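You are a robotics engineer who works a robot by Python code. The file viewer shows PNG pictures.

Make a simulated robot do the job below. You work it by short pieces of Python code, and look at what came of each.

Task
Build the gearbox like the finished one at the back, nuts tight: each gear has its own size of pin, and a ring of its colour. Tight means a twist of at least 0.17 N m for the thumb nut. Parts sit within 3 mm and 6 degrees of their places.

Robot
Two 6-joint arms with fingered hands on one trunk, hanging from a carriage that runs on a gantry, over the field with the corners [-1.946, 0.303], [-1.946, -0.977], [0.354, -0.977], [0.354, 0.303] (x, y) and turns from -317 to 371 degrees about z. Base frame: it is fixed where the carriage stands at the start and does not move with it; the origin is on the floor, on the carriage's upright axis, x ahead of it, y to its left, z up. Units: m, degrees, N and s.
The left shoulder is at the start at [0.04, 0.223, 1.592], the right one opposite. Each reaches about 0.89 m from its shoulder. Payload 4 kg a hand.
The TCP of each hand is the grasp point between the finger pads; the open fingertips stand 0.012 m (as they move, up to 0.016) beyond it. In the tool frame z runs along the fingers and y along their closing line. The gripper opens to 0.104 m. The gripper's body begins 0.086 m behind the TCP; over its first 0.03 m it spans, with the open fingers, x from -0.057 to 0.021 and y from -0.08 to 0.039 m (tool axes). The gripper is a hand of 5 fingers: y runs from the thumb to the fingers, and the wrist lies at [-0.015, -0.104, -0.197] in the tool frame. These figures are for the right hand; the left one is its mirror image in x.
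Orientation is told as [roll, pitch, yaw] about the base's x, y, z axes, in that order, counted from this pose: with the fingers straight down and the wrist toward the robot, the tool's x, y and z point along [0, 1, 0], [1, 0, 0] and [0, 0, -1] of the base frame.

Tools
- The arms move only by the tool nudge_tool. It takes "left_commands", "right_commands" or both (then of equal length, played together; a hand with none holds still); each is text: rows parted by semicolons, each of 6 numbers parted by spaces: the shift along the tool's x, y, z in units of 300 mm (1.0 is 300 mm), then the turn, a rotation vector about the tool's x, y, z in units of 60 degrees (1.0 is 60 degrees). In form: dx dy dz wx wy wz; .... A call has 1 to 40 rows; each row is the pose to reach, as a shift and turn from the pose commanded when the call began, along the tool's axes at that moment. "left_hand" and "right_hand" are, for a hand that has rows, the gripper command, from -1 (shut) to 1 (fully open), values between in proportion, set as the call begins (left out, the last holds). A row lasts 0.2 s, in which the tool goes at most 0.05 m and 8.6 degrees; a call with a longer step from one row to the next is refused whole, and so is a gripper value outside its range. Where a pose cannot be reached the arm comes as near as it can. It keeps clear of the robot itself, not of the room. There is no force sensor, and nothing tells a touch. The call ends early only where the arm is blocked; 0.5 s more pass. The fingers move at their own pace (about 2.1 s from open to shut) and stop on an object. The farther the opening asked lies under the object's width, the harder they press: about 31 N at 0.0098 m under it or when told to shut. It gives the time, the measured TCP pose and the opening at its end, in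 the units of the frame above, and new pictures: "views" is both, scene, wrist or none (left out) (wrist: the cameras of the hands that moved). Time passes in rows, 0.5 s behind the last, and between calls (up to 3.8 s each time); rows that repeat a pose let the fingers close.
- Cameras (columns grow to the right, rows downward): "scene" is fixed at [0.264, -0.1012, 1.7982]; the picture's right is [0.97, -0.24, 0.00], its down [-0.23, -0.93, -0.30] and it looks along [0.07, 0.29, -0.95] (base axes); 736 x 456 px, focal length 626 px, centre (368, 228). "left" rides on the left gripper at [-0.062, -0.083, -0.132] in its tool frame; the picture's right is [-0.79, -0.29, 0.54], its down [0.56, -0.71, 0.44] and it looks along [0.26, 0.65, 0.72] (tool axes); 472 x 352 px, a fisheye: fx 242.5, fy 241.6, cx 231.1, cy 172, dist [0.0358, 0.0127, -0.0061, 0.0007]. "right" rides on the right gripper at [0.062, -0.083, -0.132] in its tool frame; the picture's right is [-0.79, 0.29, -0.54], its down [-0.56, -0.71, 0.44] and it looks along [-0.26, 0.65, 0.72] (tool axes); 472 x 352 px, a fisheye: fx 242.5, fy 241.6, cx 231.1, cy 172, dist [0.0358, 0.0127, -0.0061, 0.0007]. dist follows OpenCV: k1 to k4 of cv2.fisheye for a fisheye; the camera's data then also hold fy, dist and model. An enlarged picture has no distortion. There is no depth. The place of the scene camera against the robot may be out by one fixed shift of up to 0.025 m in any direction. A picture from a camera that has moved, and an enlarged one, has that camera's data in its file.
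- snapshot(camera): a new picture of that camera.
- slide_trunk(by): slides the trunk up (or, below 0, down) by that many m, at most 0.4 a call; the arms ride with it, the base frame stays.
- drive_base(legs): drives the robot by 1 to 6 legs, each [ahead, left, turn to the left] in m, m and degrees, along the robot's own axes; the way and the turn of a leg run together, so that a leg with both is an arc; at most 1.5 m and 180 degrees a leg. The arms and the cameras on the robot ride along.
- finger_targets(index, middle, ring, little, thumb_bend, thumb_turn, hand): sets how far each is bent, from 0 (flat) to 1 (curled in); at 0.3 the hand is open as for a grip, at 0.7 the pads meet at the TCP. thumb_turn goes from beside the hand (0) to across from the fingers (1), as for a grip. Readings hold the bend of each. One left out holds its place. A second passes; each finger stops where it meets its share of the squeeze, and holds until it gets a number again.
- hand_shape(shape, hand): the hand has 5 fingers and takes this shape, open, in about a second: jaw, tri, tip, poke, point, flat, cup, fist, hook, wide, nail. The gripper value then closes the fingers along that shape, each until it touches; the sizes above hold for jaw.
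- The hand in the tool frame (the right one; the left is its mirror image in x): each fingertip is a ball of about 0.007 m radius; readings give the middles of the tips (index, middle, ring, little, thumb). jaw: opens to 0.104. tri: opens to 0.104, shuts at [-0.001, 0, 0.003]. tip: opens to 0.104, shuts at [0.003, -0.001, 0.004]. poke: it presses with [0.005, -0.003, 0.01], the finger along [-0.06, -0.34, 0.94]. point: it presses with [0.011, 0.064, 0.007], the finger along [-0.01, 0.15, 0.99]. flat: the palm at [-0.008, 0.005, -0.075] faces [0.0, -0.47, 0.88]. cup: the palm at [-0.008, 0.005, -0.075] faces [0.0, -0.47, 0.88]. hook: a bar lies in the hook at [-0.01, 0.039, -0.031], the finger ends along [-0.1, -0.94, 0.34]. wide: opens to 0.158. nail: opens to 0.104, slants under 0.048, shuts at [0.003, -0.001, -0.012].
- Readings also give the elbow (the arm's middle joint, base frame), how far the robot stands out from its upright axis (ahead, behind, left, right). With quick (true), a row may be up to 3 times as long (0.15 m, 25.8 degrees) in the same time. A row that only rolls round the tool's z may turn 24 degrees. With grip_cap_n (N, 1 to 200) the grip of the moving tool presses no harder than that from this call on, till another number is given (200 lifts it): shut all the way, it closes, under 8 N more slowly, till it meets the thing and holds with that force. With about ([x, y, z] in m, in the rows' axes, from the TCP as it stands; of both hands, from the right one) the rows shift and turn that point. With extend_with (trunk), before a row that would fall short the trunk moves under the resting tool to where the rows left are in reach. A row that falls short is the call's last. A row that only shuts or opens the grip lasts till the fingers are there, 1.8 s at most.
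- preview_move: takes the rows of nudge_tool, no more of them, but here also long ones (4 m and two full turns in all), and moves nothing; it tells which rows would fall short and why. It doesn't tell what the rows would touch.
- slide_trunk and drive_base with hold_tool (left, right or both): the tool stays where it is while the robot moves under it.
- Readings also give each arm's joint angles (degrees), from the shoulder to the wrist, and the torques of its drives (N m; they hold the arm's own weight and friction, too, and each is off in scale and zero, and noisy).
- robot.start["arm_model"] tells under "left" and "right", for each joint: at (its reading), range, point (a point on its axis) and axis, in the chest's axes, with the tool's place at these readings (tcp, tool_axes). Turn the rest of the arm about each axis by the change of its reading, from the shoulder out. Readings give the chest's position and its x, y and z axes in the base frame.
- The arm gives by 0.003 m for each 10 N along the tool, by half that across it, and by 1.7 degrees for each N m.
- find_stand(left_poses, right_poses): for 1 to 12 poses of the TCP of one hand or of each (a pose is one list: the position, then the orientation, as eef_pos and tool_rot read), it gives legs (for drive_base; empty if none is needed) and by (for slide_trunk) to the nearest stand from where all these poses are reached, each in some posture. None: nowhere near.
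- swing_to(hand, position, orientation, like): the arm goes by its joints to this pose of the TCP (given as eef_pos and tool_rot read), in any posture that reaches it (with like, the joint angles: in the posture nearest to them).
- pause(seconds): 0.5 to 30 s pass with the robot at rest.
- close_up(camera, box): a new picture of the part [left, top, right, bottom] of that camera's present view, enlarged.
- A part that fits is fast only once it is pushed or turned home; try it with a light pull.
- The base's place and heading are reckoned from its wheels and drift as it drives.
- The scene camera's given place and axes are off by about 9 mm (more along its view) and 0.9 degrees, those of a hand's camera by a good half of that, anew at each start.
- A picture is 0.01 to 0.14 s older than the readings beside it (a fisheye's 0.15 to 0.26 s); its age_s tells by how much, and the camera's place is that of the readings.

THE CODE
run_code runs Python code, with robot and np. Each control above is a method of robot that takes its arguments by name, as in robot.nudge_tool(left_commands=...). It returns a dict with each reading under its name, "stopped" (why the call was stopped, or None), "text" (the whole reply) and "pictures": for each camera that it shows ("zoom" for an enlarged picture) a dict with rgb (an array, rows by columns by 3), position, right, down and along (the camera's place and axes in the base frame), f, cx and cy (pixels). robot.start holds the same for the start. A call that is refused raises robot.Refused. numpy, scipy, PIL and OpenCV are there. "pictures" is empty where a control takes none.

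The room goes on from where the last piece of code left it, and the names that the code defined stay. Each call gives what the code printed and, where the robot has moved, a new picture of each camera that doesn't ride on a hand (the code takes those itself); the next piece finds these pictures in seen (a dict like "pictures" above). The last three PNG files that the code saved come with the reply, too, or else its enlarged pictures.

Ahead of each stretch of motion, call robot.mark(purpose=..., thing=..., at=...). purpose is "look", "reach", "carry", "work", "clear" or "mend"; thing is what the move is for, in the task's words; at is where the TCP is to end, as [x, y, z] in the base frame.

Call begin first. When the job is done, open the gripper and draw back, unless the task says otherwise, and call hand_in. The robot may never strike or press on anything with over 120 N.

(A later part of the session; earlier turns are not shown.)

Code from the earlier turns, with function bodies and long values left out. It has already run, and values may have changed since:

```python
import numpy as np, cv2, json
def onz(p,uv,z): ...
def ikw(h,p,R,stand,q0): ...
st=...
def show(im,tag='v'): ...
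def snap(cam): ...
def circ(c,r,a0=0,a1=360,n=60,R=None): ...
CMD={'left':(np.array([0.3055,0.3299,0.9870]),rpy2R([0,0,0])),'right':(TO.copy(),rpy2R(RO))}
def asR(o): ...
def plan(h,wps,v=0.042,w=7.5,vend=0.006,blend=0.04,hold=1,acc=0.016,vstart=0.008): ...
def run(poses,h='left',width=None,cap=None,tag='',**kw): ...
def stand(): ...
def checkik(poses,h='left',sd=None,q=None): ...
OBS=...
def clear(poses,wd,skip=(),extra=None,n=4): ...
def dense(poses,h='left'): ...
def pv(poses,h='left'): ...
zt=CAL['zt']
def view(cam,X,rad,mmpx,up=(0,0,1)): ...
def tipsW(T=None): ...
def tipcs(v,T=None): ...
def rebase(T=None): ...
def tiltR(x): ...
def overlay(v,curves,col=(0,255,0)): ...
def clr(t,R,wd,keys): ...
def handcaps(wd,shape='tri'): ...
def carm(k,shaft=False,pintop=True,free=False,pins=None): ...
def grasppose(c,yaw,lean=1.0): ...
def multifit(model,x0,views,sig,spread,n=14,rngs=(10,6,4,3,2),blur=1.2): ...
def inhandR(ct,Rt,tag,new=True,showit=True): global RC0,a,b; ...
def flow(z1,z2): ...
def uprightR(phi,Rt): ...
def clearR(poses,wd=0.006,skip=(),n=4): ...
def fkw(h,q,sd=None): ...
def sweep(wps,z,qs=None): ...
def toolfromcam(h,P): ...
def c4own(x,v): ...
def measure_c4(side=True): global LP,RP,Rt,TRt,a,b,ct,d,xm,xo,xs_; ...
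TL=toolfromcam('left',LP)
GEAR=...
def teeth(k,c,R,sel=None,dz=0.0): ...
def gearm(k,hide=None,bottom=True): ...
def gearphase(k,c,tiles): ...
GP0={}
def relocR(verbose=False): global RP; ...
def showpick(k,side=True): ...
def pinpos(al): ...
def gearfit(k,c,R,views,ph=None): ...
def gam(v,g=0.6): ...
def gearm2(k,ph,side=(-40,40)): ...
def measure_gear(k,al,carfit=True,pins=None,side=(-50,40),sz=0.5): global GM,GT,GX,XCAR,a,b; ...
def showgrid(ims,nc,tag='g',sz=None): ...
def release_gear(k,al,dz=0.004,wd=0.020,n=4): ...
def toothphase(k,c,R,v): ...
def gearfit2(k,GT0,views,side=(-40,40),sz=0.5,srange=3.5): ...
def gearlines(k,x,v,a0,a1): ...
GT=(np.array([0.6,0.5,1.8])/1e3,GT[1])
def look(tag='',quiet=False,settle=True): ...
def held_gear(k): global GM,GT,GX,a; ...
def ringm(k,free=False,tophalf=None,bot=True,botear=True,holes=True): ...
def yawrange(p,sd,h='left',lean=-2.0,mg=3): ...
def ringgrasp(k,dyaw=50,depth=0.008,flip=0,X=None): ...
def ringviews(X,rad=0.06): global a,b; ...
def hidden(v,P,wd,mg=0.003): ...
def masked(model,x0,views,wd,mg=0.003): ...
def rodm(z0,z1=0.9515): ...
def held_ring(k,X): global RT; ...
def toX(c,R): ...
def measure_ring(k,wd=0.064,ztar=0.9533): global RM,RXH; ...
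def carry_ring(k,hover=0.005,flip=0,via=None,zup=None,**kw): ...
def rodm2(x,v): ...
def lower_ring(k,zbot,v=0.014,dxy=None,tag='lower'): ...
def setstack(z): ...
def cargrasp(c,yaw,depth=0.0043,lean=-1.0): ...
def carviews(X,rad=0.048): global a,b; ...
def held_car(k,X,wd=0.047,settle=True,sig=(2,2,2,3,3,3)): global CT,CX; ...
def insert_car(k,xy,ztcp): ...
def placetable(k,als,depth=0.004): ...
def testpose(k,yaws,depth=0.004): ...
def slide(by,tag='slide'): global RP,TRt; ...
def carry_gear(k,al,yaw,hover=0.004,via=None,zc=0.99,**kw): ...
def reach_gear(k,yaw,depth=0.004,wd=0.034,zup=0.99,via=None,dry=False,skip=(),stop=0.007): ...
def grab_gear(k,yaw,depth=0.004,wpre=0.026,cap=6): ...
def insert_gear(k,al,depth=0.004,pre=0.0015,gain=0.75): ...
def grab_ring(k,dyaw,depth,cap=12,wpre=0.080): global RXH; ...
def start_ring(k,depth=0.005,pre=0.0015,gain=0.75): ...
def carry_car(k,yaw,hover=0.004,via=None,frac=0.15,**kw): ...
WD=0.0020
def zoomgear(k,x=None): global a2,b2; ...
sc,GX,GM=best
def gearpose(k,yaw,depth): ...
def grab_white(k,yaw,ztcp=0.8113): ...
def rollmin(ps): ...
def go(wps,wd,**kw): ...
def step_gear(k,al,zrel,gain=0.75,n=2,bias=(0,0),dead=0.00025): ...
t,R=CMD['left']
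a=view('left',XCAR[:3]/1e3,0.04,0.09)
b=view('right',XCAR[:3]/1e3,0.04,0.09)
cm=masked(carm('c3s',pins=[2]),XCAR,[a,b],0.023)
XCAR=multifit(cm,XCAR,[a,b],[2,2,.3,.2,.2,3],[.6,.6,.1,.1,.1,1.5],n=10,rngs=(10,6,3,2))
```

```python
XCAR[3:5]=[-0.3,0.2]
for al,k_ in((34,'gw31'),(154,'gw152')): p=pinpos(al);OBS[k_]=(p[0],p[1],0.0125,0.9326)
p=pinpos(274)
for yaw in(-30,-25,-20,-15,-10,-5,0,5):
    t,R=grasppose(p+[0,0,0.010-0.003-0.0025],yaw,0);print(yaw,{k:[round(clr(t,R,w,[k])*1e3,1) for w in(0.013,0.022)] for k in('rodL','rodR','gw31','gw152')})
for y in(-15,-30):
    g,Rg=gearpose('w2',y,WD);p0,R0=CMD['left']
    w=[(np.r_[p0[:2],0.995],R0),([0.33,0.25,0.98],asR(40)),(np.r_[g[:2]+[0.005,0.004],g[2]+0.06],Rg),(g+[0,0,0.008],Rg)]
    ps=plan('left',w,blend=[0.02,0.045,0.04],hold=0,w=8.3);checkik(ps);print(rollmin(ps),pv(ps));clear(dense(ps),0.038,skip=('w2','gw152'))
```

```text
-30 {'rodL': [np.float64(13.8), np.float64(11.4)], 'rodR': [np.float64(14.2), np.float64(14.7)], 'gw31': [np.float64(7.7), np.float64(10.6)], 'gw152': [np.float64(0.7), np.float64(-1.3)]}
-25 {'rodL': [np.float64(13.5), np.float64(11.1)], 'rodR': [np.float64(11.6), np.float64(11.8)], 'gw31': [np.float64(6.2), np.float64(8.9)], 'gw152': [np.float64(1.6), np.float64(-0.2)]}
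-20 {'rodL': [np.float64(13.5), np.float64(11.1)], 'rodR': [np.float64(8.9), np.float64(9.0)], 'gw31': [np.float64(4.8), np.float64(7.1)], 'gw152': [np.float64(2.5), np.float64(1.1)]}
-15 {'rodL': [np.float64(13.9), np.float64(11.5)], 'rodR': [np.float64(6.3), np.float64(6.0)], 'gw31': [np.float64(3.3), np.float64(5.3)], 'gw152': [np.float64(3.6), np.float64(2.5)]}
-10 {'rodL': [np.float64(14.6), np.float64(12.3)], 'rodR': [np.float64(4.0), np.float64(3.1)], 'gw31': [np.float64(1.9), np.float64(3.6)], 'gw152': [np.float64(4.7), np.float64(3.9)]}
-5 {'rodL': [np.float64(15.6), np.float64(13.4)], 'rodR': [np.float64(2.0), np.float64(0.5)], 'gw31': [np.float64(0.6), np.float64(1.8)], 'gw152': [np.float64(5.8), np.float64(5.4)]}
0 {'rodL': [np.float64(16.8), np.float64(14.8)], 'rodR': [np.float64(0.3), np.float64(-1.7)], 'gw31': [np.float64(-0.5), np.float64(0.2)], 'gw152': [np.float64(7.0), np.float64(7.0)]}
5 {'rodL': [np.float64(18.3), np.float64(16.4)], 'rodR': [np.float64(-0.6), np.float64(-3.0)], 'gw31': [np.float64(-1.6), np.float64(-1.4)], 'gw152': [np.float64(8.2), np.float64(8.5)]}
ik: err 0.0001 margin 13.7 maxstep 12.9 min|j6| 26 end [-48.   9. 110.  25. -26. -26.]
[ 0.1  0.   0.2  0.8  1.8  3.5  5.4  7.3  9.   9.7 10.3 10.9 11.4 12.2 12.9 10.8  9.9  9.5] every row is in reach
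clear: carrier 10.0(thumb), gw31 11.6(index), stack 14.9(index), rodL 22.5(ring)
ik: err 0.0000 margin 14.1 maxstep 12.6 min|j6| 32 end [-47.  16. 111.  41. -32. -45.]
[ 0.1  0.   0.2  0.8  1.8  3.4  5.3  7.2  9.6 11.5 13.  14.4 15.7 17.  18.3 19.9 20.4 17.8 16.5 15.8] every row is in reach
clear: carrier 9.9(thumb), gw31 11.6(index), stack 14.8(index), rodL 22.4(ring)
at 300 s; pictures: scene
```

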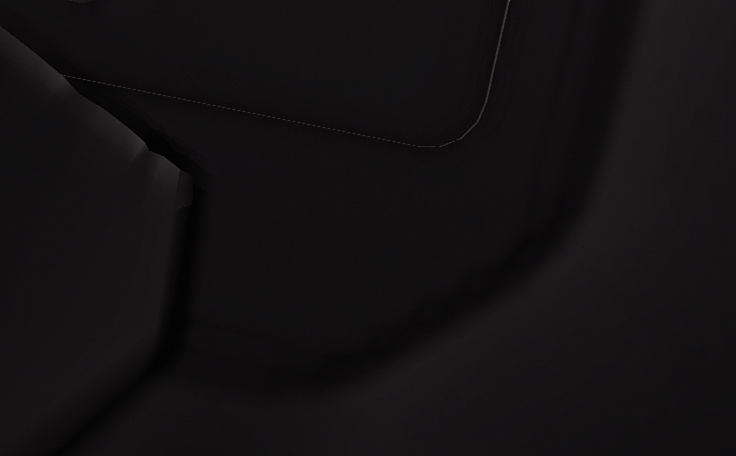

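```python
g,Rg=gearpose('w2',-16,WD);p0,R0=CMD['left']
w=[(np.r_[p0[:2],0.995],R0),([0.33,0.25,0.98],asR(40)),(np.r_[g[:2]+[0.005,0.004],g[2]+0.06],Rg),(g+[0,0,0.008],Rg)]
robot.mark(purpose='reach',thing='white gear',at=list(g))
go(w,0.038,skip=('w2','gw152'),width=0.038,blend=[0.02,0.045,0.04],hold=0,w=8.3,tag='reach w2')
look('w2 pre');showpick('w2')
```

```text
ik: err 0.0001 margin 13.7 maxstep 13.1 min|j6| 26 end [-48.  10. 110.  26. -26. -28.]
clear: carrier 10.0(thumb), gw31 11.6(index), stack 14.9(index), rodL 22.5(ring)
reach w2 rows 18 cmd [0.1899 0.1705 0.8202] [  0.   0. -16.] read-cmd [-0.5 -0.6  0.1] [0.12 0.07 0.2 ] w 0.0351 chest z 1.4568 t 303.6
loc left 10 tiles 291 pts med 0.135 d [-0.2  -1.64 -1.23] [-0.005 -0.022  0.003] sd [0.01 0.02 0.02]
  tool(vis)-cmd [-0.54 -2.53 -0.82] [ 0.08 -0.05  0.09] vis-read [ 0.2 -2.  -1.1]
at 304 s; pictures: scene, g160.png
```

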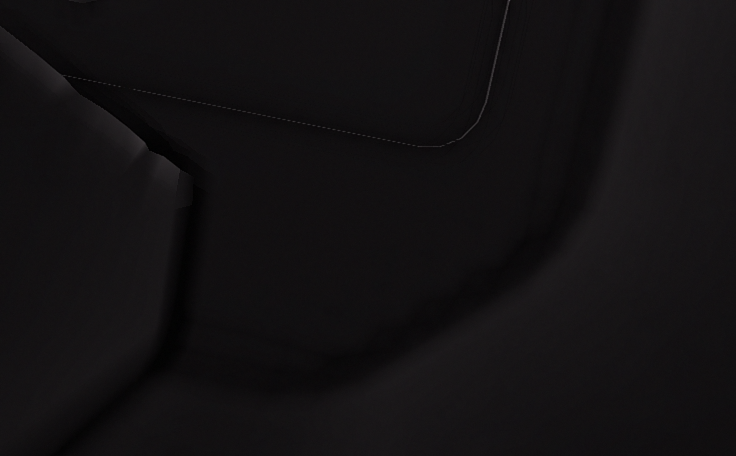

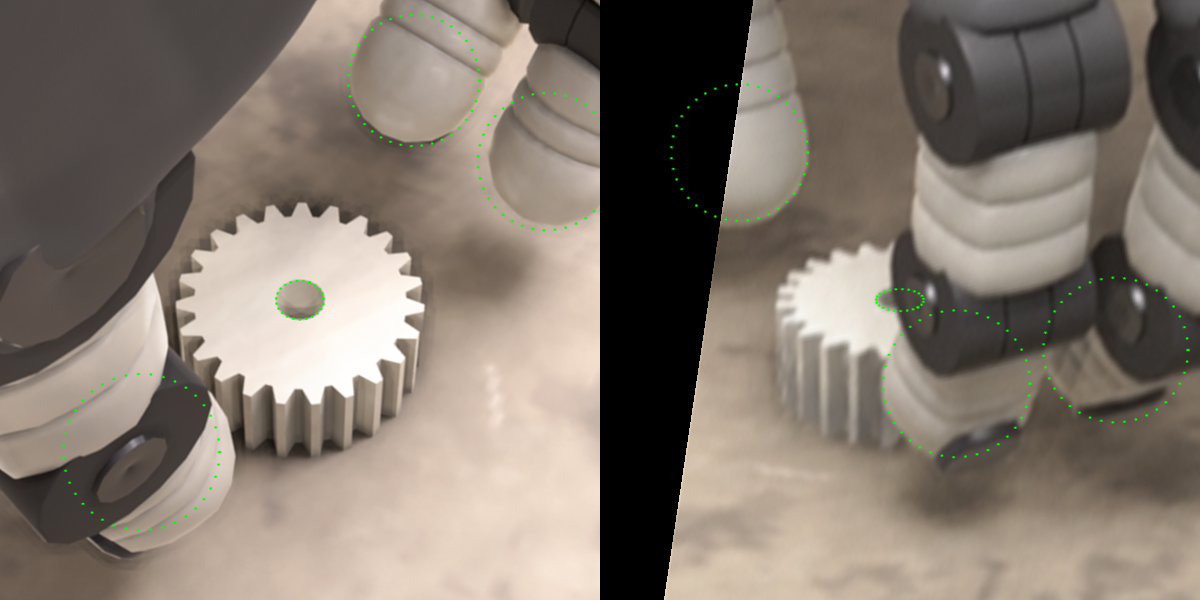

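```python
grab_white('w2',-16)
assert GT[0][2]<0.0019 and 0.009<st['left_gripper_width']<0.017
carry_gear('w2',274,-16,hover=0.004,zc=0.992)
measure_gear('w2',274,side=(-70,10),pins=[2])
```

```text
down rows 2 cmd [0.1898 0.17   0.8113] [  0.   0. -16.] read-cmd [1.1 1.9 2.1] [0.15 0.16 0.2 ] w 0.0286 chest z 1.4568 t 305.0
loc left 10 tiles 337 pts med 0.140 d [-0.33 -0.57  0.08] [ 0.016 -0.056  0.001] sd [0.01 0.02 0.02]
  tool(vis)-cmd [-0.03  0.5   0.67] [ 0.08 -0.02  0.1 ] vis-read [-1.  -1.2 -1.2]
TCP z 0.8119746616214153 [[ 18.8 -13.4  -2.7]
 [ 22.8   3.7  -2.7]
 [-20.8   4.5  -1.4]]
close rows 4 cmd [0.1898 0.17   0.8106] [  0.   0. -16.] read-cmd [1.1 1.7 2.9] [0.12 0.07 0.2 ] w 0.0147 chest z 1.4568 t 307.3
loc left 10 tiles 332 pts med 0.144 d [-0.32 -0.54  0.48] [ 0.007 -0.034 -0.001] sd [0.01 0.02 0.02]
  tool(vis)-cmd [0.07 0.52 1.58] [ 0.08 -0.02  0.11] vis-read [-1.  -1.2 -1.3]
multifit score 7.84 [189.58 171.44]
multifit score 6.92 [189.57 171.44 810.45   0.15  -0.29  11.66]
gear top in tool [ 0.8 -0.6  1.8] tilt [ 0.2 -0.3]
TCP z 0.8122074662242896 tips [[ 12.  -11.   -2.2]
 [ 15.5   5.6  -1.9]
 [-16.    3.8  -1.5]]
ik: err 0.0000 margin 12.9 maxstep 6.4 min|j6| 27 end [-12.  24. 110.  30. -60. -11.]
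clear: gw152 7.2(held), gw31 7.3(held), rodR 8.8(middle), carrier 13.5(held)
carry w2 rows 14 cmd [0.4553 0.2426 0.9478] [  0.1   0.  -16. ] read-cmd [2.7 3.4 0.6] [-0.05  0.12  0.1 ] w 0.0001 chest z 1.4568 t 310.6
loc left 10 tiles 502 pts med 0.076 d [ 1.02  1.41 -0.62] [-0.027  0.084  0.025] sd [0.02 0.03 0.02]
  tool(vis)-cmd [ 2.18  2.62 -0.69] [-0.1   0.15  0.09] vis-read [-0.3 -0.7 -1.2]
  side cam moved [0. 0. 0.]
multifit score 2.43 [459.26 245.49]
multifit score 2.70 [459.44 245.76 945.27  -0.53  -3.69  11.95]
  side: dz 3.5 score 2.3 (median 1.5)
fit [453.88 260.82 922.4   -0.26  -0.18  32.7 ] sd [0.02 0.01 0.02 0.04 0.07 0.08] rms 0.62 used [0.6, 0.57]
gear top in tool [-0.7 -0.3 -1.8] tilt [-0.4 -4.3]  BORE BOTTOM - PIN TIP [3.06 1.22 6.97]
at 311 s; pictures: scene, g161.png, g162.png
```

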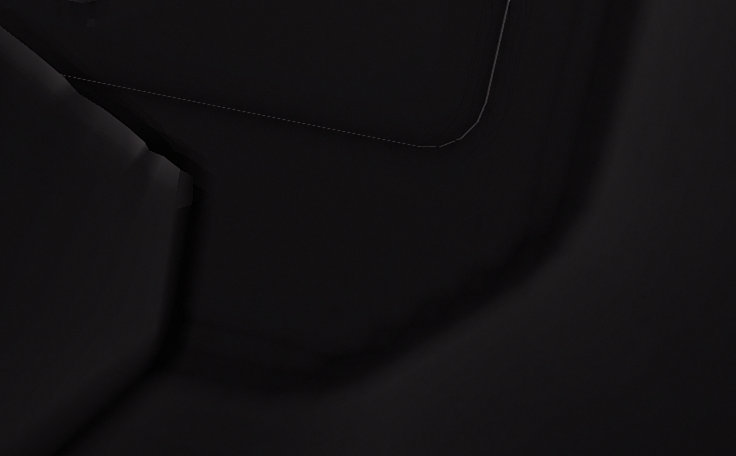

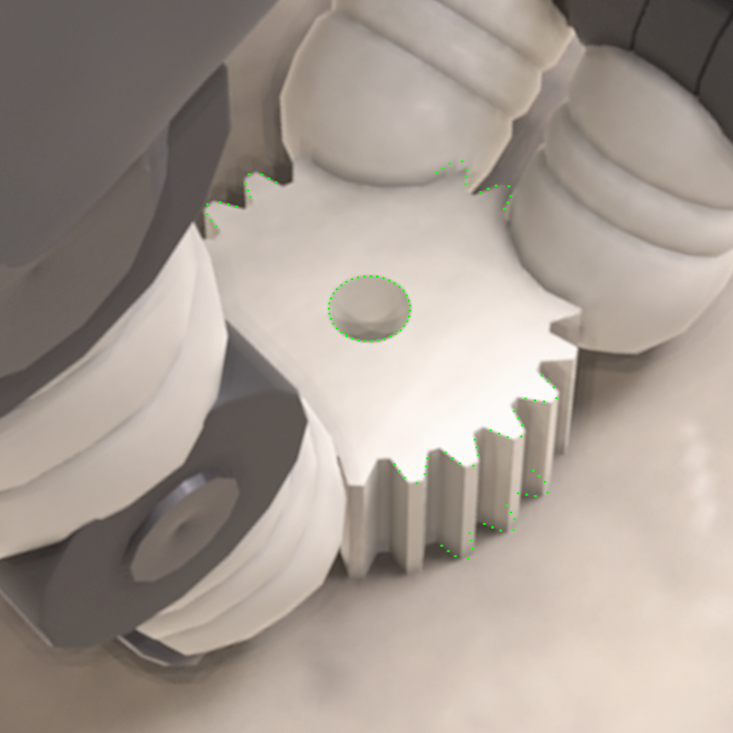

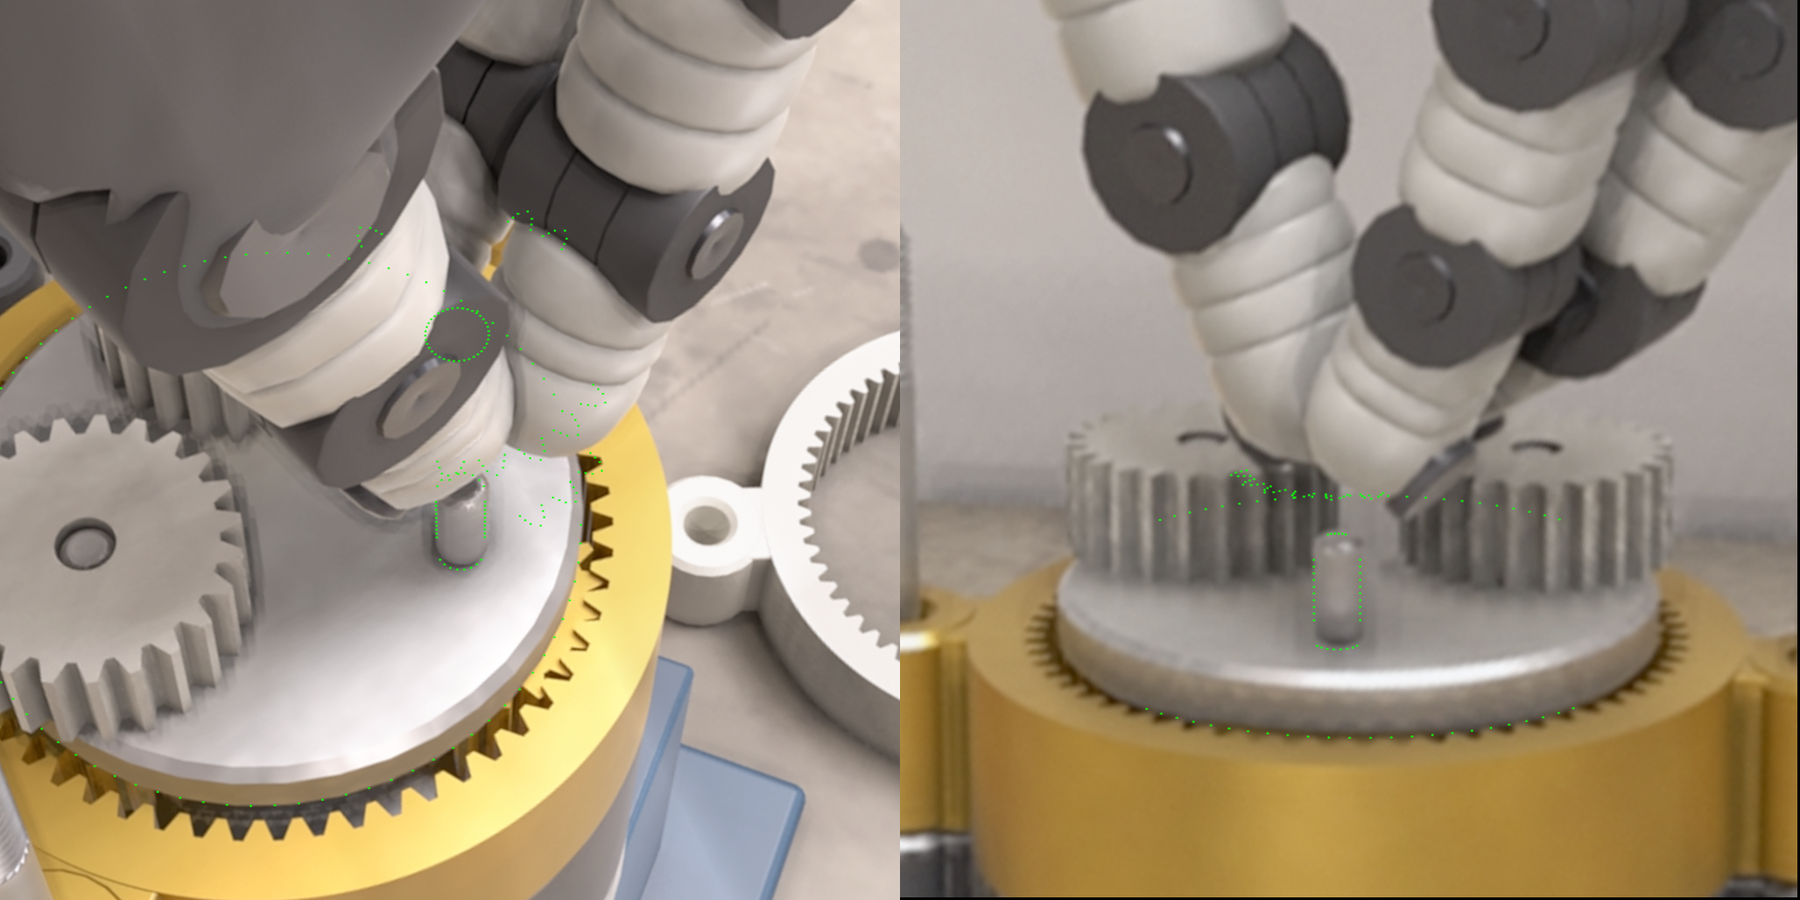

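```python
ims=[snap('left')['rgb'],snap('right')['rgb']]
showgrid(ims,2,sz=(900,671))
v=view('right',[0.25,0.2,0.805],(0.2,0.1),0.25);show(gam(v['rgb'],0.85))
```

```text
at 311 s; pictures: g163.png, v164.png
```

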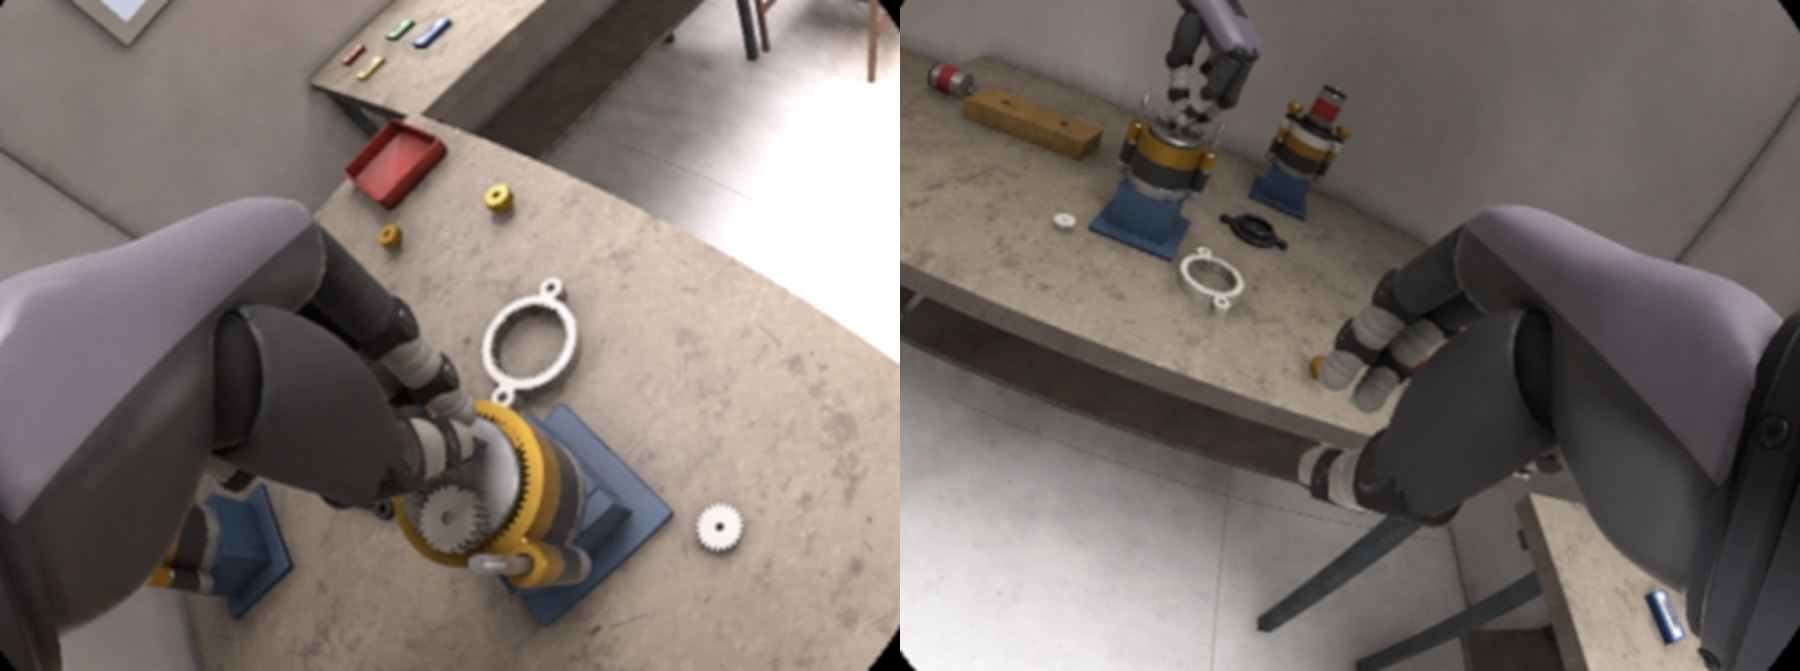

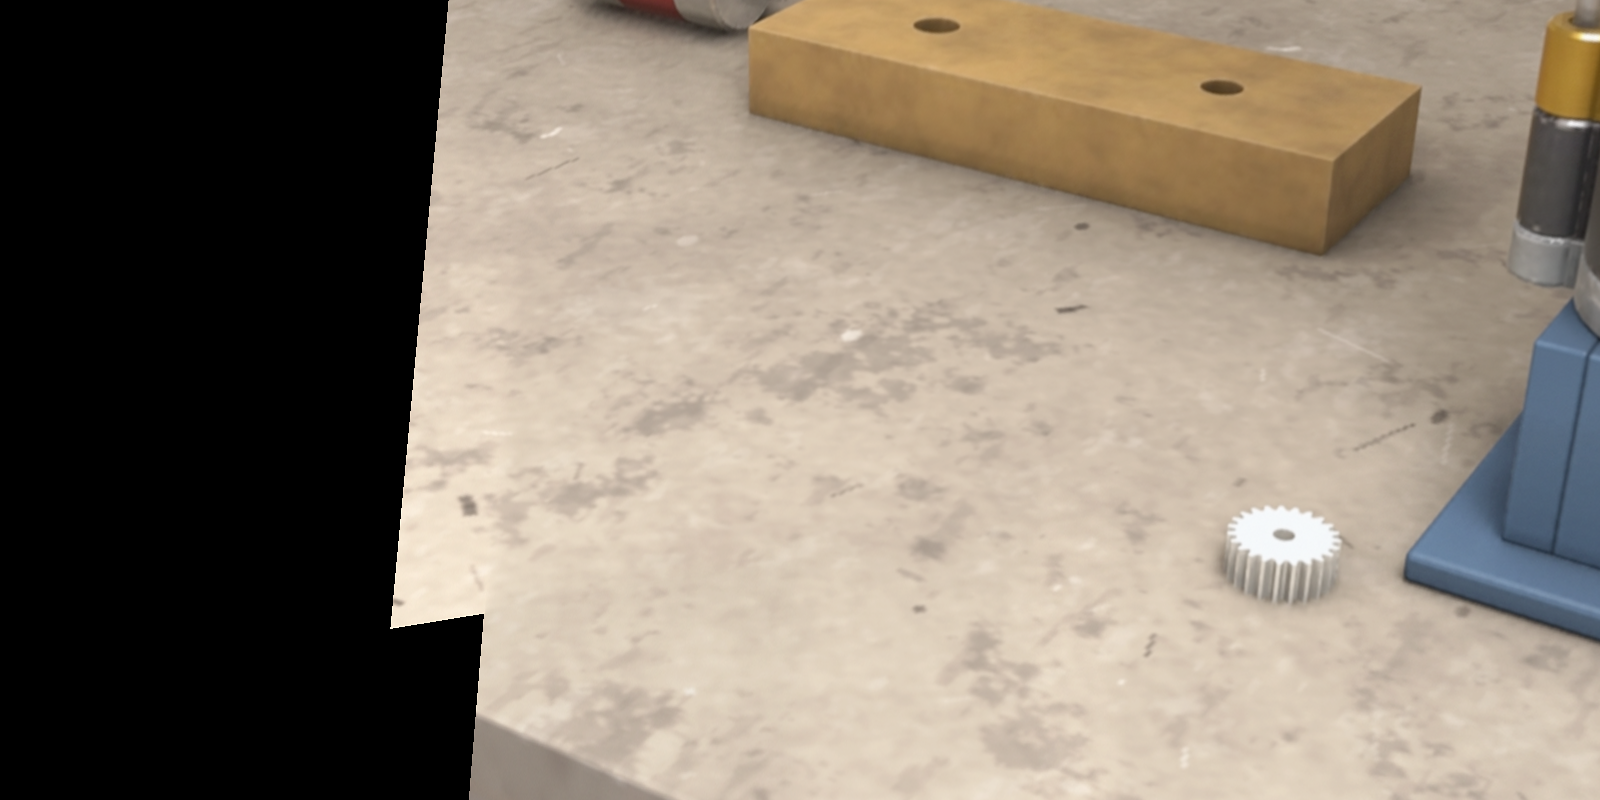

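```python
c=onz(v,np.array([[1284,535]]),0.8104) if True else None;c=np.array(c).reshape(-1)[:3];print(c)
a=view('left',c,0.04,0.09);b=view('right',c,0.04,0.09)
mb=lambda x,v:[(circ(np.r_[x/1e3,0.8104],0.00238,n=40),1)]
x=multifit(mb,c[:2]*1e3,[a,b],[2,2],[.6,.6],n=10,rngs=(10,6,3,2));GP0['w2']=np.r_[x,810.4358,0,0,0]
ch=onz(v,np.array([[1407,580],[1407,553]]),zt);print('plate corner',ch[0],onz(v,np.array([[1407,553]]),0.8094))
showgrid([overlay(q,mb(x,q)+[circ(np.r_[x/1e3,0.8104],0.0125),np.array([[0.394+u,0.202,0.8094] for u in np.linspace(0,0.04,20)]),np.array([[0.394,0.202+u,0.8094] for u in np.linspace(0,0.04,20)])]) for q in(a,b)],2)
```

```text
[0.3792 0.1996 0.8104]
multifit score 16.00 [379.34 199.47]
plate corner [0.4039 0.2127 0.8004] [0.4041 0.2092 0.8094]
at 311 s; pictures: g165.png
```

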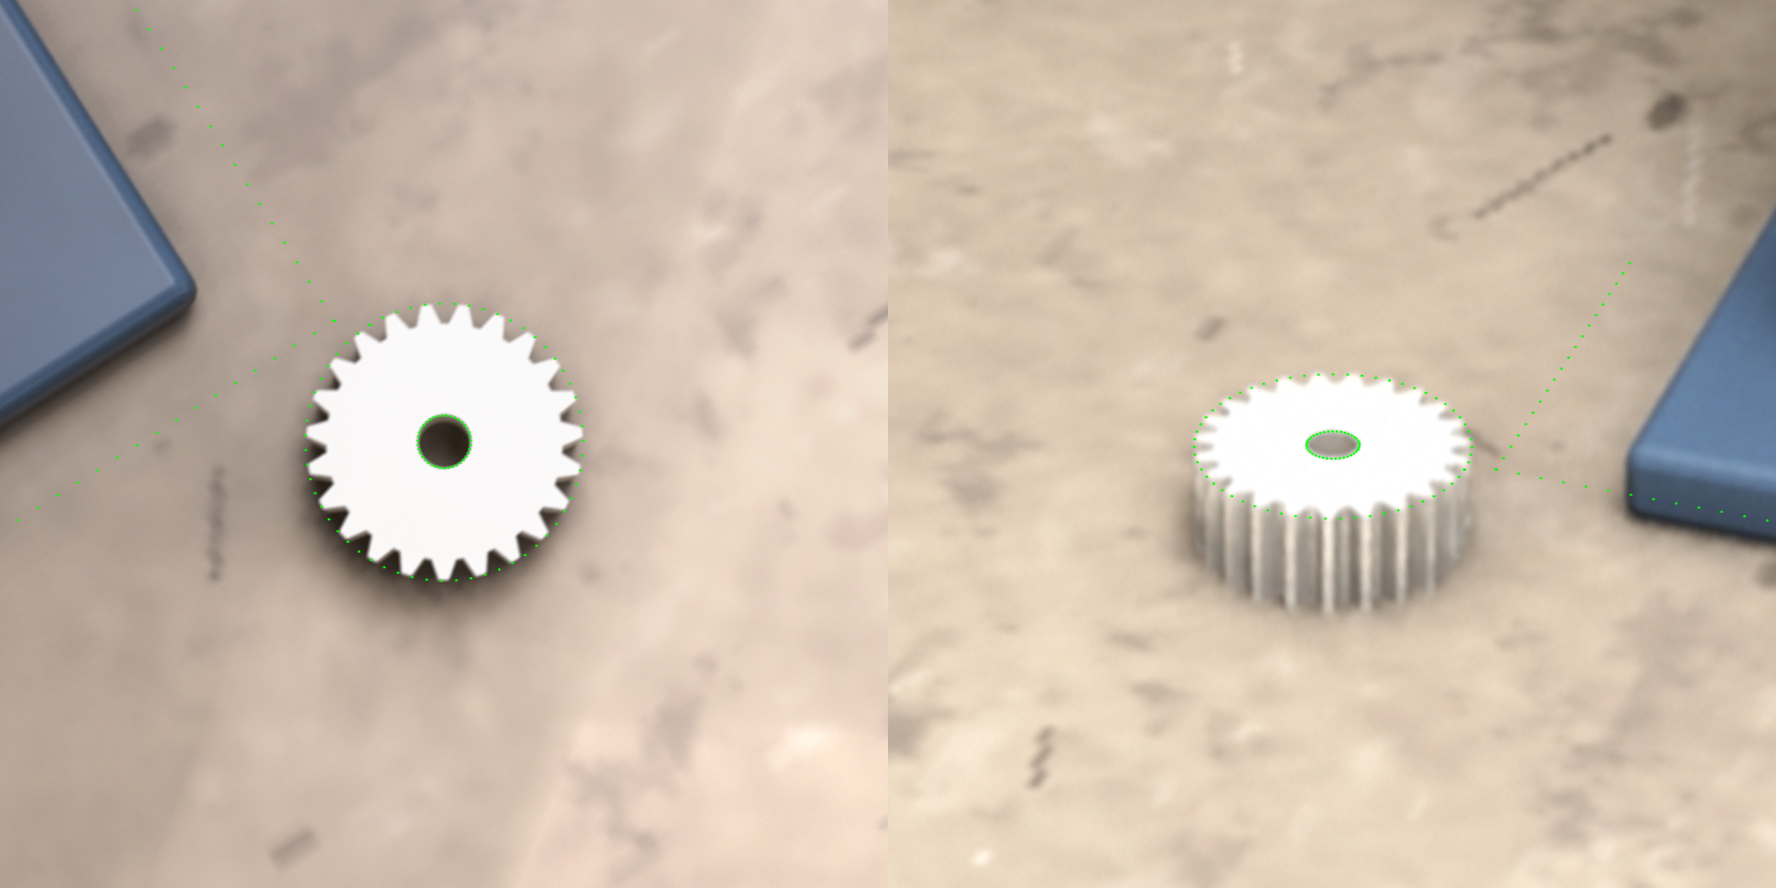

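```python
for i in range(4): OBS.pop('plate%d'%i,None)
OBS.pop('block',None)
BOX={'plate':(0.403,0.503,0.211,0.311,0.8075),'block':(0.418,0.488,0.226,0.296,0.86)}
def boxclr(poses,wd,extra=None):
    P,r,nm=handcaps(wd);out={}
    if extra is not None: P=np.vstack([P,extra[0]]);r=np.r_[r,extra[1]];nm=nm+['held']*len(extra[0])
    for k,(x0,x1,y0,y1,z) in BOX.items():
        best=(1,'')
        for t,R in poses:
            W=t+P@R.T;d=np.stack([np.maximum(x0-W[:,0],W[:,0]-x1),np.maximum(y0-W[:,1],W[:,1]-y1),W[:,2]-z],1)
            dd=np.linalg.norm(np.maximum(d,0),axis=1)+np.minimum(d.max(1),0)-r;j=dd.argmin()
            if dd[j]<best[0]: best=(dd[j],nm[j])
        out[k]=(round(best[0]*1e3,1),best[1])
    return out
for yaw in(-110,-100,-90,-75,-60,-45,-30,-16,0,15,30,45,60):
    g,Rg=gearpose('w2',yaw,WD);g[2]=0.8113;ps=[(g+[0,0,dz],Rg) for dz in np.linspace(0,0.15,31)]
    print(yaw,boxclr(ps,0.034),end=' ');clear(ps,0.034,n=3)
```

```text
-110 {'plate': (np.float64(8.7), 'thumb'), 'block': (np.float64(18.0), 'thumb')} clear: rodL -20.1(wrist), gw152 -0.9(wrist), carrier 0.7(palm3)
-100 {'plate': (np.float64(12.9), 'thumb'), 'block': (np.float64(21.4), 'little')} clear: rodL -19.5(wrist), gw152 -2.9(palm3), carrier 1.5(palm3)
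-90 {'plate': (np.float64(17.2), 'thumb'), 'block': (np.float64(15.1), 'little')} clear: rodL -19.4(palm3), gw152 -0.6(palm3), stack 1.8(palm2)
-75 {'plate': (np.float64(23.6), 'thumb'), 'block': (np.float64(6.1), 'little')} clear: rodL -12.8(palm3), stack -0.5(palm2), earL 5.9(palm3)
-60 {'plate': (np.float64(21.8), 'middle'), 'block': (np.float64(-1.9), 'little')} clear: earL -0.5(palm2), stack 2.4(palm2), rodL 3.2(palm3)
-45 {'plate': (np.float64(15.7), 'middle'), 'block': (np.float64(-5.3), 'little')} clear: earL -0.7(palm2), stack 4.3(palm1), rodL 4.7(palm2)
-30 {'plate': (np.float64(9.0), 'middle'), 'block': (np.float64(-9.0), 'little')} clear: stack -0.3(little), earL 6.0(palm2), carrier 7.6(little)
-16 {'plate': (np.float64(2.4), 'middle'), 'block': (np.float64(-7.1), 'little')} clear: stack 0.1(little), earL 2.3(palm1), carrier 8.0(little)
0 {'plate': (np.float64(-4.9), 'middle'), 'block': (np.float64(-1.7), 'ring')} clear: earL -2.0(little), rodL 3.6(little), stack 7.1(little)
15 {'plate': (np.float64(-5.3), 'middle'), 'block': (np.float64(-5.1), 'middle')} clear: earL 3.4(little), stack 4.5(middle), rodL 9.0(little)
30 {'plate': (np.float64(-2.2), 'middle'), 'block': (np.float64(-8.5), 'middle')} clear: stack 1.7(middle), earL 8.6(ring), carrier 9.5(middle)
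45 {'plate': (np.float64(-6.8), 'index'), 'block': (np.float64(1.1), 'middle')} clear: earL 2.0(middle), stack 5.5(middle), rodL 7.7(middle)
60 {'plate': (np.float64(-2.9), 'index'), 'block': (np.float64(4.8), 'index')} clear: earL 2.0(middle), rodL 7.6(middle), stack 14.6(middle)
at 311 s; pictures: none, as the robot has not moved
```

```python
for yaw in(70,80,85,90,95,100,110,120,-130,-150):
    g,Rg=gearpose('w2',yaw,WD);g[2]=0.8113;ps=[(g+[0,0,dz],Rg) for dz in np.linspace(0,0.18,37)]
    q0=np.array([-10,-5,70,-51,-62,103.]) if yaw>0 else np.array([0,20,70,60,-97,-106.])
    print(yaw,boxclr(ps,0.032),[ikw('left',g+[0,0,dz],Rg,stand(),q0)[0].round().tolist() for dz in(0,0.1,0.17)],end=' ');clear(ps,0.032,n=3)
```

```text
70 {'plate': (np.float64(0.6), 'index'), 'block': (np.float64(8.3), 'index')} [[-12.0, -7.0, 79.0, -48.0, -60.0, 88.0], [-14.0, -11.0, 101.0, -45.0, -73.0, 73.0], [-13.0, -13.0, 113.0, -46.0, -82.0, 63.0]] clear: earL 7.8(middle), rodL 13.4(middle), stack 19.3(index)
80 {'plate': (np.float64(4.2), 'index'), 'block': (np.float64(12.5), 'index')} [[-9.0, -8.0, 77.0, -49.0, -67.0, 97.0], [-12.0, -11.0, 98.0, -48.0, -79.0, 82.0], [-10.0, -14.0, 110.0, -49.0, -88.0, 72.0]] clear: earL 15.3(middle), rodL 20.8(middle), stack 21.7(index)
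85 {'plate': (np.float64(6.2), 'index'), 'block': (np.float64(14.9), 'index')} [[-8.0, -8.0, 75.0, -48.0, -70.0, 101.0], [-10.0, -11.0, 97.0, -48.0, -83.0, 86.0], [-9.0, -14.0, 109.0, -50.0, -91.0, 76.0]] clear: earL 17.3(index), rodL 22.9(index), stack 23.4(index)
90 {'plate': (np.float64(8.3), 'index'), 'block': (np.float64(17.4), 'index')} [[-6.0, -8.0, 74.0, -48.0, -73.0, 104.0], [-9.0, -11.0, 96.0, -48.0, -86.0, 90.0], [-8.0, -14.0, 107.0, -51.0, -94.0, 80.0]] clear: earL 17.8(index), rodL 23.4(index), stack 25.2(index)
95 {'plate': (np.float64(10.5), 'index'), 'block': (np.float64(20.0), 'index')} [[-5.0, -8.0, 73.0, -47.0, -76.0, 108.0], [-7.0, -11.0, 94.0, -48.0, -89.0, 94.0], [-6.0, -14.0, 106.0, -51.0, -97.0, 84.0]] clear: earL 18.8(index), rodL 24.4(index), stack 26.6(index)
100 {'plate': (np.float64(12.7), 'index'), 'block': (np.float64(22.7), 'index')} [[-3.0, -8.0, 71.0, -46.0, -79.0, 112.0], [-6.0, -11.0, 93.0, -48.0, -92.0, 98.0], [-5.0, -13.0, 104.0, -51.0, -101.0, 89.0]] clear: earL 20.2(index), rodL 25.8(index), stack 28.2(index)
110 {'plate': (np.float64(17.2), 'index'), 'block': (np.float64(28.2), 'index')} [[0.0, -8.0, 68.0, -43.0, -85.0, 120.0], [-3.0, -11.0, 90.0, -46.0, -99.0, 107.0], [-2.0, -12.0, 101.0, -50.0, -107.0, 97.0]] clear: earL 23.6(index), rodL 29.2(index), stack 32.0(index)
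120 {'plate': (np.float64(21.6), 'index'), 'block': (np.float64(33.5), 'index')} [[3.0, -8.0, 66.0, -39.0, -91.0, 128.0], [0.0, -10.0, 87.0, -43.0, -105.0, 115.0], [1.0, -11.0, 99.0, -47.0, -114.0, 106.0]] clear: earL 26.7(index), rodL 32.3(index), stack 36.0(palm1)
-130 {'plate': (np.float64(1.9), 'thumb'), 'block': (np.float64(7.9), 'thumb')} [[12.0, 11.0, 65.0, 37.0, -104.0, -136.0], [6.0, 16.0, 91.0, 47.0, -115.0, -121.0], [6.0, 21.0, 104.0, 60.0, -115.0, -108.0]] clear: rodL -7.4(wrist), gw152 -0.9(wrist), carrier 3.3(palm3)
-150 {'plate': (np.float64(-3.4), 'thumb'), 'block': (np.float64(2.0), 'thumb')} [[15.0, 7.0, 59.0, 22.0, -108.0, -155.0], [10.0, 10.0, 87.0, 31.0, -115.0, -143.0], [11.0, 15.0, 102.0, 46.0, -115.0, -129.0]] clear: rodR 4.8(wrist), carrier 4.9(palm3), stack 6.6(palm3)
at 311 s; pictures: none, as the robot has not moved
```

```python
g,Rg=gearpose('w2',85,WD);p0,R0=CMD['left'];print(g)
w=[(np.r_[p0[:2],0.995],R0),([0.355,0.265,0.99],asR(55)),([0.35,0.245,0.90],Rg),(g+[-0.004,0.004,0.035],Rg),(g+[0,0,0.008],Rg)]
kw=dict(blend=[0.02,0.035,0.035,0.015],hold=0,w=8.3)
ps=plan('left',w,**kw);checkik(ps);print(rollmin(ps+[(g,Rg)]),pv(ps+[(g-[0,0,0.002],Rg)]))
for w_ in(0.0,0.02,0.036): clear(dense(ps),w_);print(boxclr(dense(ps),w_))
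```

```text
[0.38   0.2006 0.8122]
ik: err 0.0000 margin 14.5 maxstep 8.7 min|j6| 62 end [ -8.  -8.  78. -48. -71.  99.]
[25.7 29.7 27.3 24.7 21.9 18.9 15.8 12.9  9.9  7.   4.3  1.4 -1.2 -3.2 -5.2 -7.3 -8.5 -8.5 -8.4 -8.2] every row is in reach
clear: gw31 10.2(middle), rodR 12.0(middle), gw152 12.6(thumb), earL 16.6(index)
{'plate': (np.float64(12.0), 'index'), 'block': (np.float64(15.9), 'index')}
clear: rodR 9.3(middle), gw152 10.6(thumb), gw31 11.8(middle), rodL 15.5(thumb)
{'plate': (np.float64(10.0), 'index'), 'block': (np.float64(15.6), 'index')}
clear: rodR 8.1(middle), rodL 10.0(thumb), gw152 10.7(thumb), earL 13.9(index)
{'plate': (np.float64(8.8), 'index'), 'block': (np.float64(15.5), 'index')}
at 311 s; pictures: scene
```

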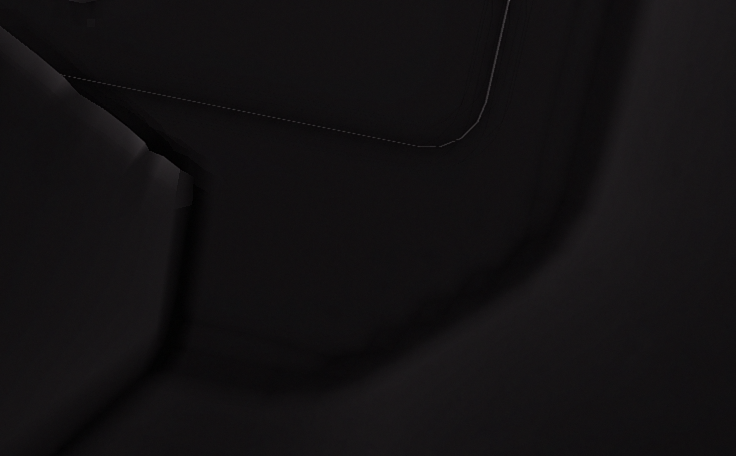

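```python
robot.mark(purpose='mend',thing='white gear',at=list(g))
run(ps,width=0.036,cap=10,tag='reach w2 again')
look('w2 pre');showpick('w2')
```

```text
reach w2 again rows 19 cmd [0.38   0.2006 0.8202] [ 0.  0. 85.] read-cmd [ 1.7  3.1 -0.1] [0.01 0.1  0.1 ] w 0.0355 chest z 1.4568 t 315.3
loc left 13 tiles 425 pts med 0.081 d [-0.44  0.85 -0.1 ] [ 0.009 -0.044  0.028] sd [0.01 0.01 0.02]
  tool(vis)-cmd [ 0.15  2.36 -0.03] [-0.01  0.04  0.11] vis-read [-1.3 -0.9 -0.1]
at 316 s; pictures: scene, g166.png
```

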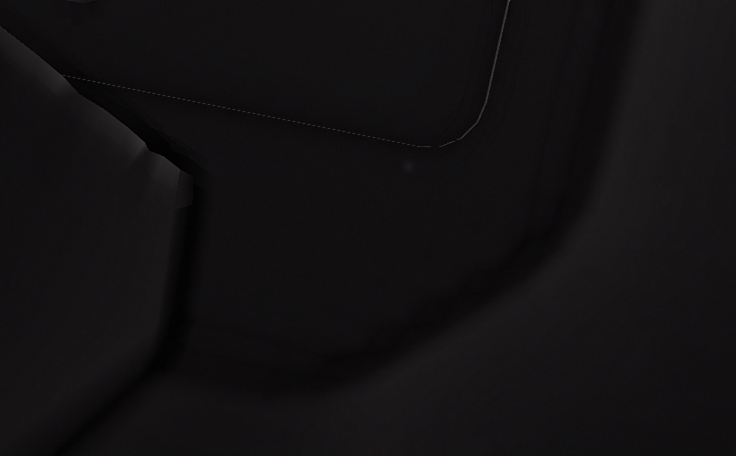

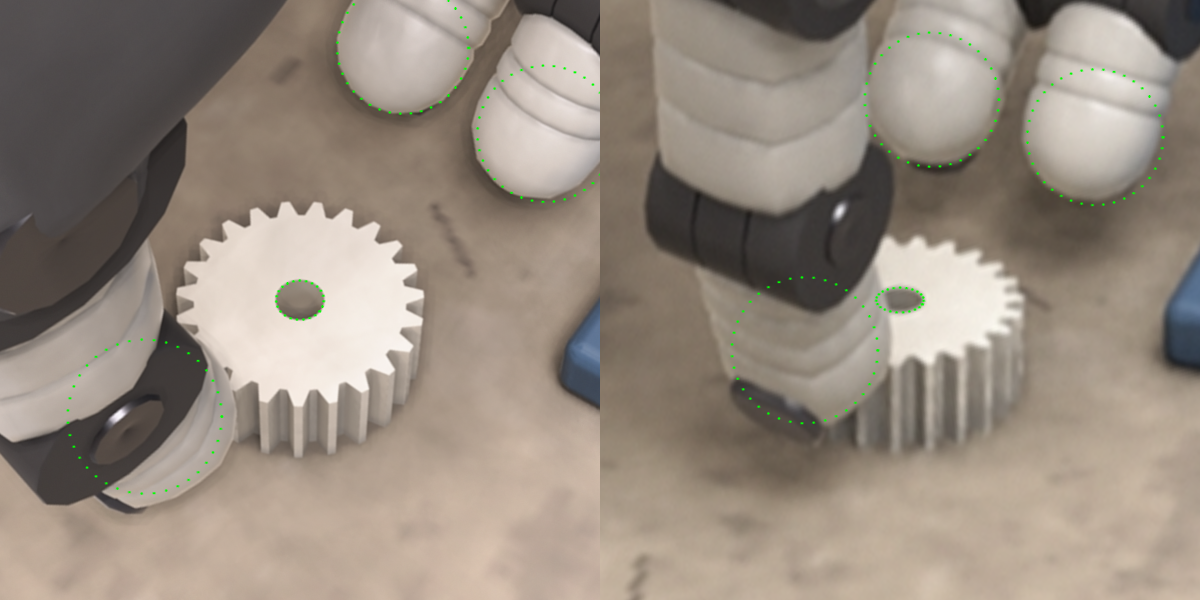

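```python
k='w2';g,Rg=gearpose(k,85,WD);g[2]=0.8102;rebase();t=CMD['left'][0];e=(t-g)*[1,1,0];e=e/max(1,np.linalg.norm(e)/0.002);g=g+e*0.25
run([(np.r_[g[:2],0.8165],Rg),(np.r_[g[:2],0.8125],Rg),(g,Rg)],width=0.026,tag='down')
look(k+' at');relocR();print('TCP z',TL[0][2],(tipsW()[[0,1,4]]*1e3-GP0[k][:3]).round(1))
X=GP0[k][:3]/1e3;a=view('left',X,0.03,0.067);b=view('right',X,0.03,0.067)
showgrid([gam(overlay(v,tipcs(v)),0.8) for v in(a,b)],2)
```

```text
down rows 3 cmd [0.3801 0.2011 0.8102] [ 0.  0. 85.] read-cmd [1.1 0.3 3.2] [0.  0.  0.1] w 0.0285 chest z 1.4568 t 316.9
loc left 13 tiles 434 pts med 0.086 d [-0.1  -0.46 -0.05] [-0.014  0.033  0.044] sd [0.01 0.01 0.02]
  tool(vis)-cmd [ 0.51 -0.57  0.99] [-0.01  0.04  0.11] vis-read [-0.4 -0.7 -2. ]
  side cam moved [-0.1 -0.   0. ]
TCP z 0.811194012631322 [[  9.6  20.2  -3.6]
 [ -7.4  21.7  -3.1]
 [ -0.5 -18.7  -2.1]]
at 317 s; pictures: scene, g167.png
```

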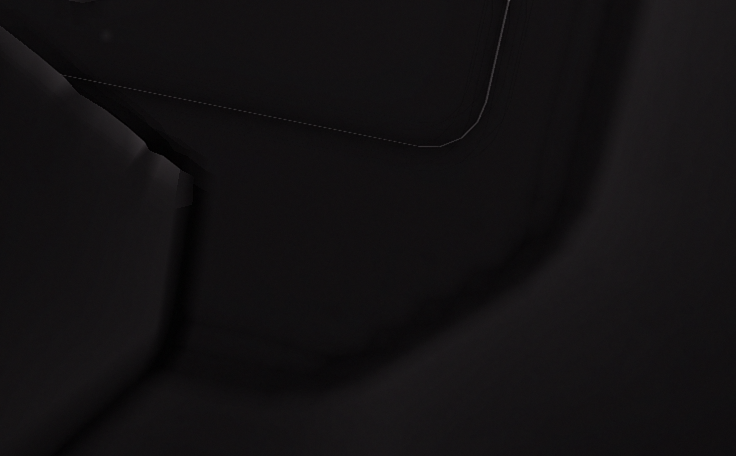

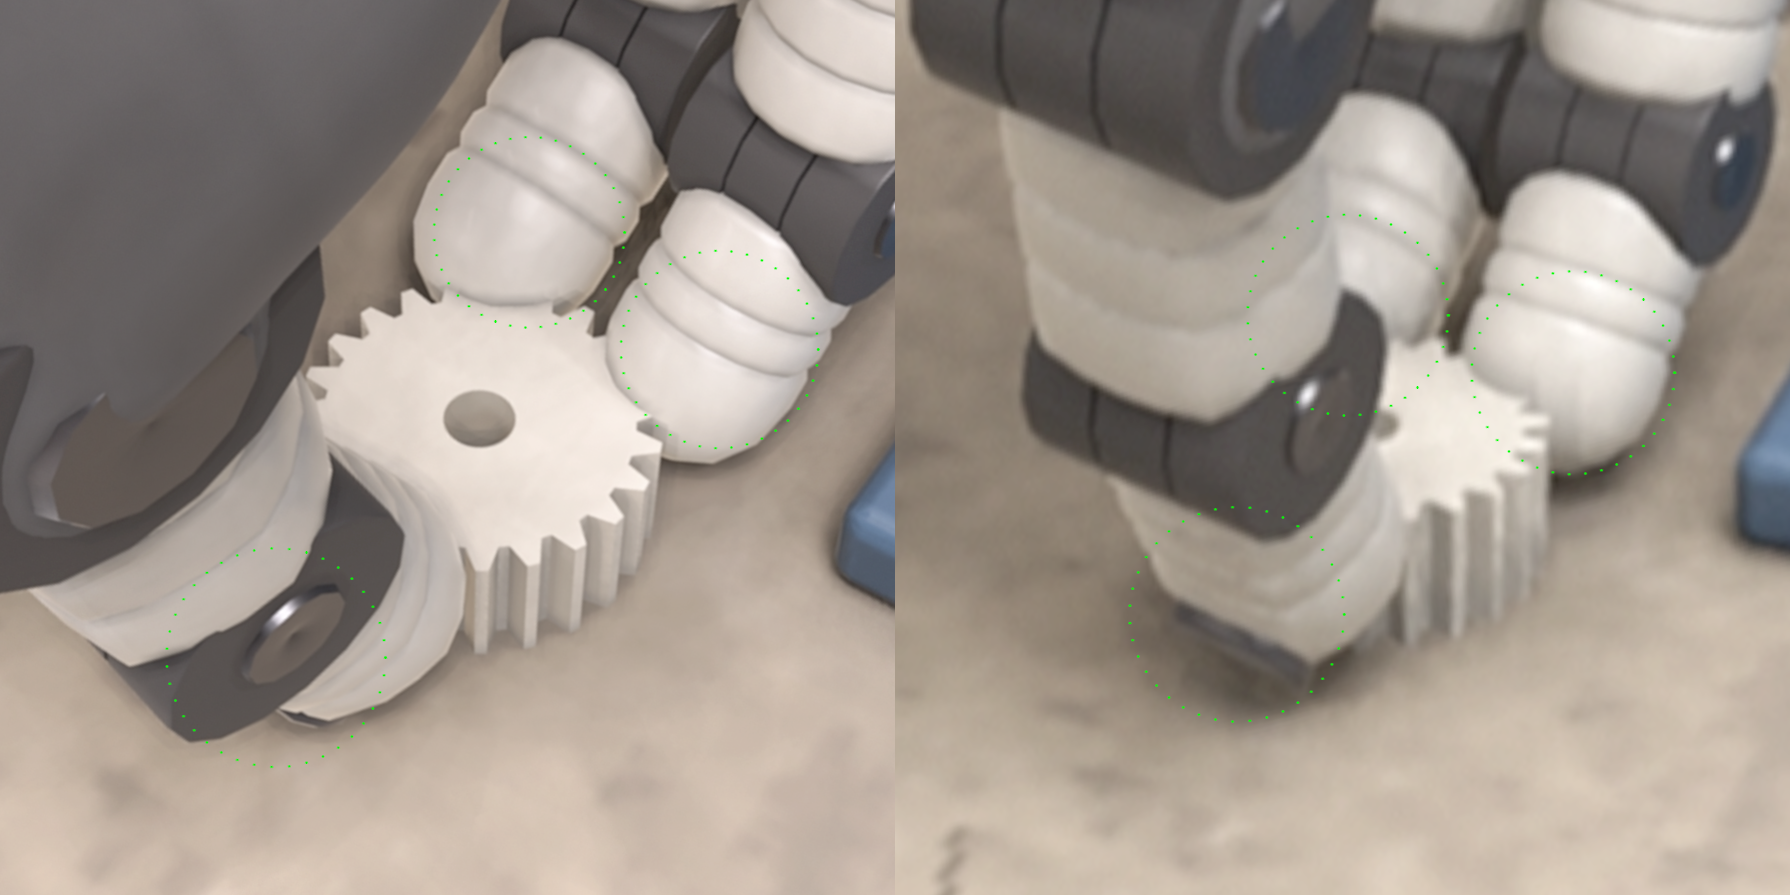

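```python
print(st['left_fingertips'],st['left_bend'],st['left_gripper_width'])
mb=lambda x,v:[(circ(np.r_[x/1e3,0.8104],0.00238,n=40),1)]
c=onz(a,np.array([[480,418]]),0.8104);x=multifit(mb,c[:2]*1e3,[a],[2,2],[.4,.4],n=6,rngs=(8,4,2));d=x-GP0['w2'][:2];GP0['w2'][:2]=x;print(d)
t,R=CMD['left'];g,_=gearpose('w2',85,WD);e=(g-TL[0])*[1,1,0];print(e)
run([(t+e*0.8+[0,0,0.0018],R)],tag='ease')
look('w2 at');relocR();print('TCP z',TL[0][2],(tipsW()[[0,1,4]]*1e3-GP0[k][:3]).round(1))
X=GP0[k][:3]/1e3;a=view('left',X,0.03,0.067);b=view('right',X,0.03,0.067)
showgrid([gam(overlay(v,tipcs(v)+mb(x,v)),0.8) for v in(a,b)],2)
```

```text
[[-0.0067, 0.0198, 0.0043], [0.0104, 0.0198, 0.0039], [0.0258, -0.0066, -0.0562], [0.0419, -0.0084, -0.062], [0.0001, -0.0199, 0.0029]] [0.6, 0.6, 0.95, 0.97, 0.61, 1.0] 0.0242
multifit score 8.00 [379.75 202.74]
[0.41   3.2644]
[-0.0001  0.0033  0.    ]
ease rows 1 cmd [0.38   0.2038 0.812 ] [ 0.  0. 85.] read-cmd [ 0.5 -0.1  1.4] [-0.09  0.11  0.1 ] w 0.0264 chest z 1.4568 t 318.1
loc left 13 tiles 426 pts med 0.082 d [-0.3  -0.77 -0.25] [0.034 0.002 0.065] sd [0.01 0.01 0.02]
  tool(vis)-cmd [ 0.05 -0.83  0.32] [-0.01  0.05  0.11] vis-read [-0.6 -0.9 -1.3]
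  side cam moved [-0. -0.  0.]
TCP z 0.8123189038510595 [[  8.6  19.5  -2.5]
 [ -8.4  20.8  -2. ]
 [ -1.2 -20.9  -2.2]]
at 319 s; pictures: scene, g168.png
```

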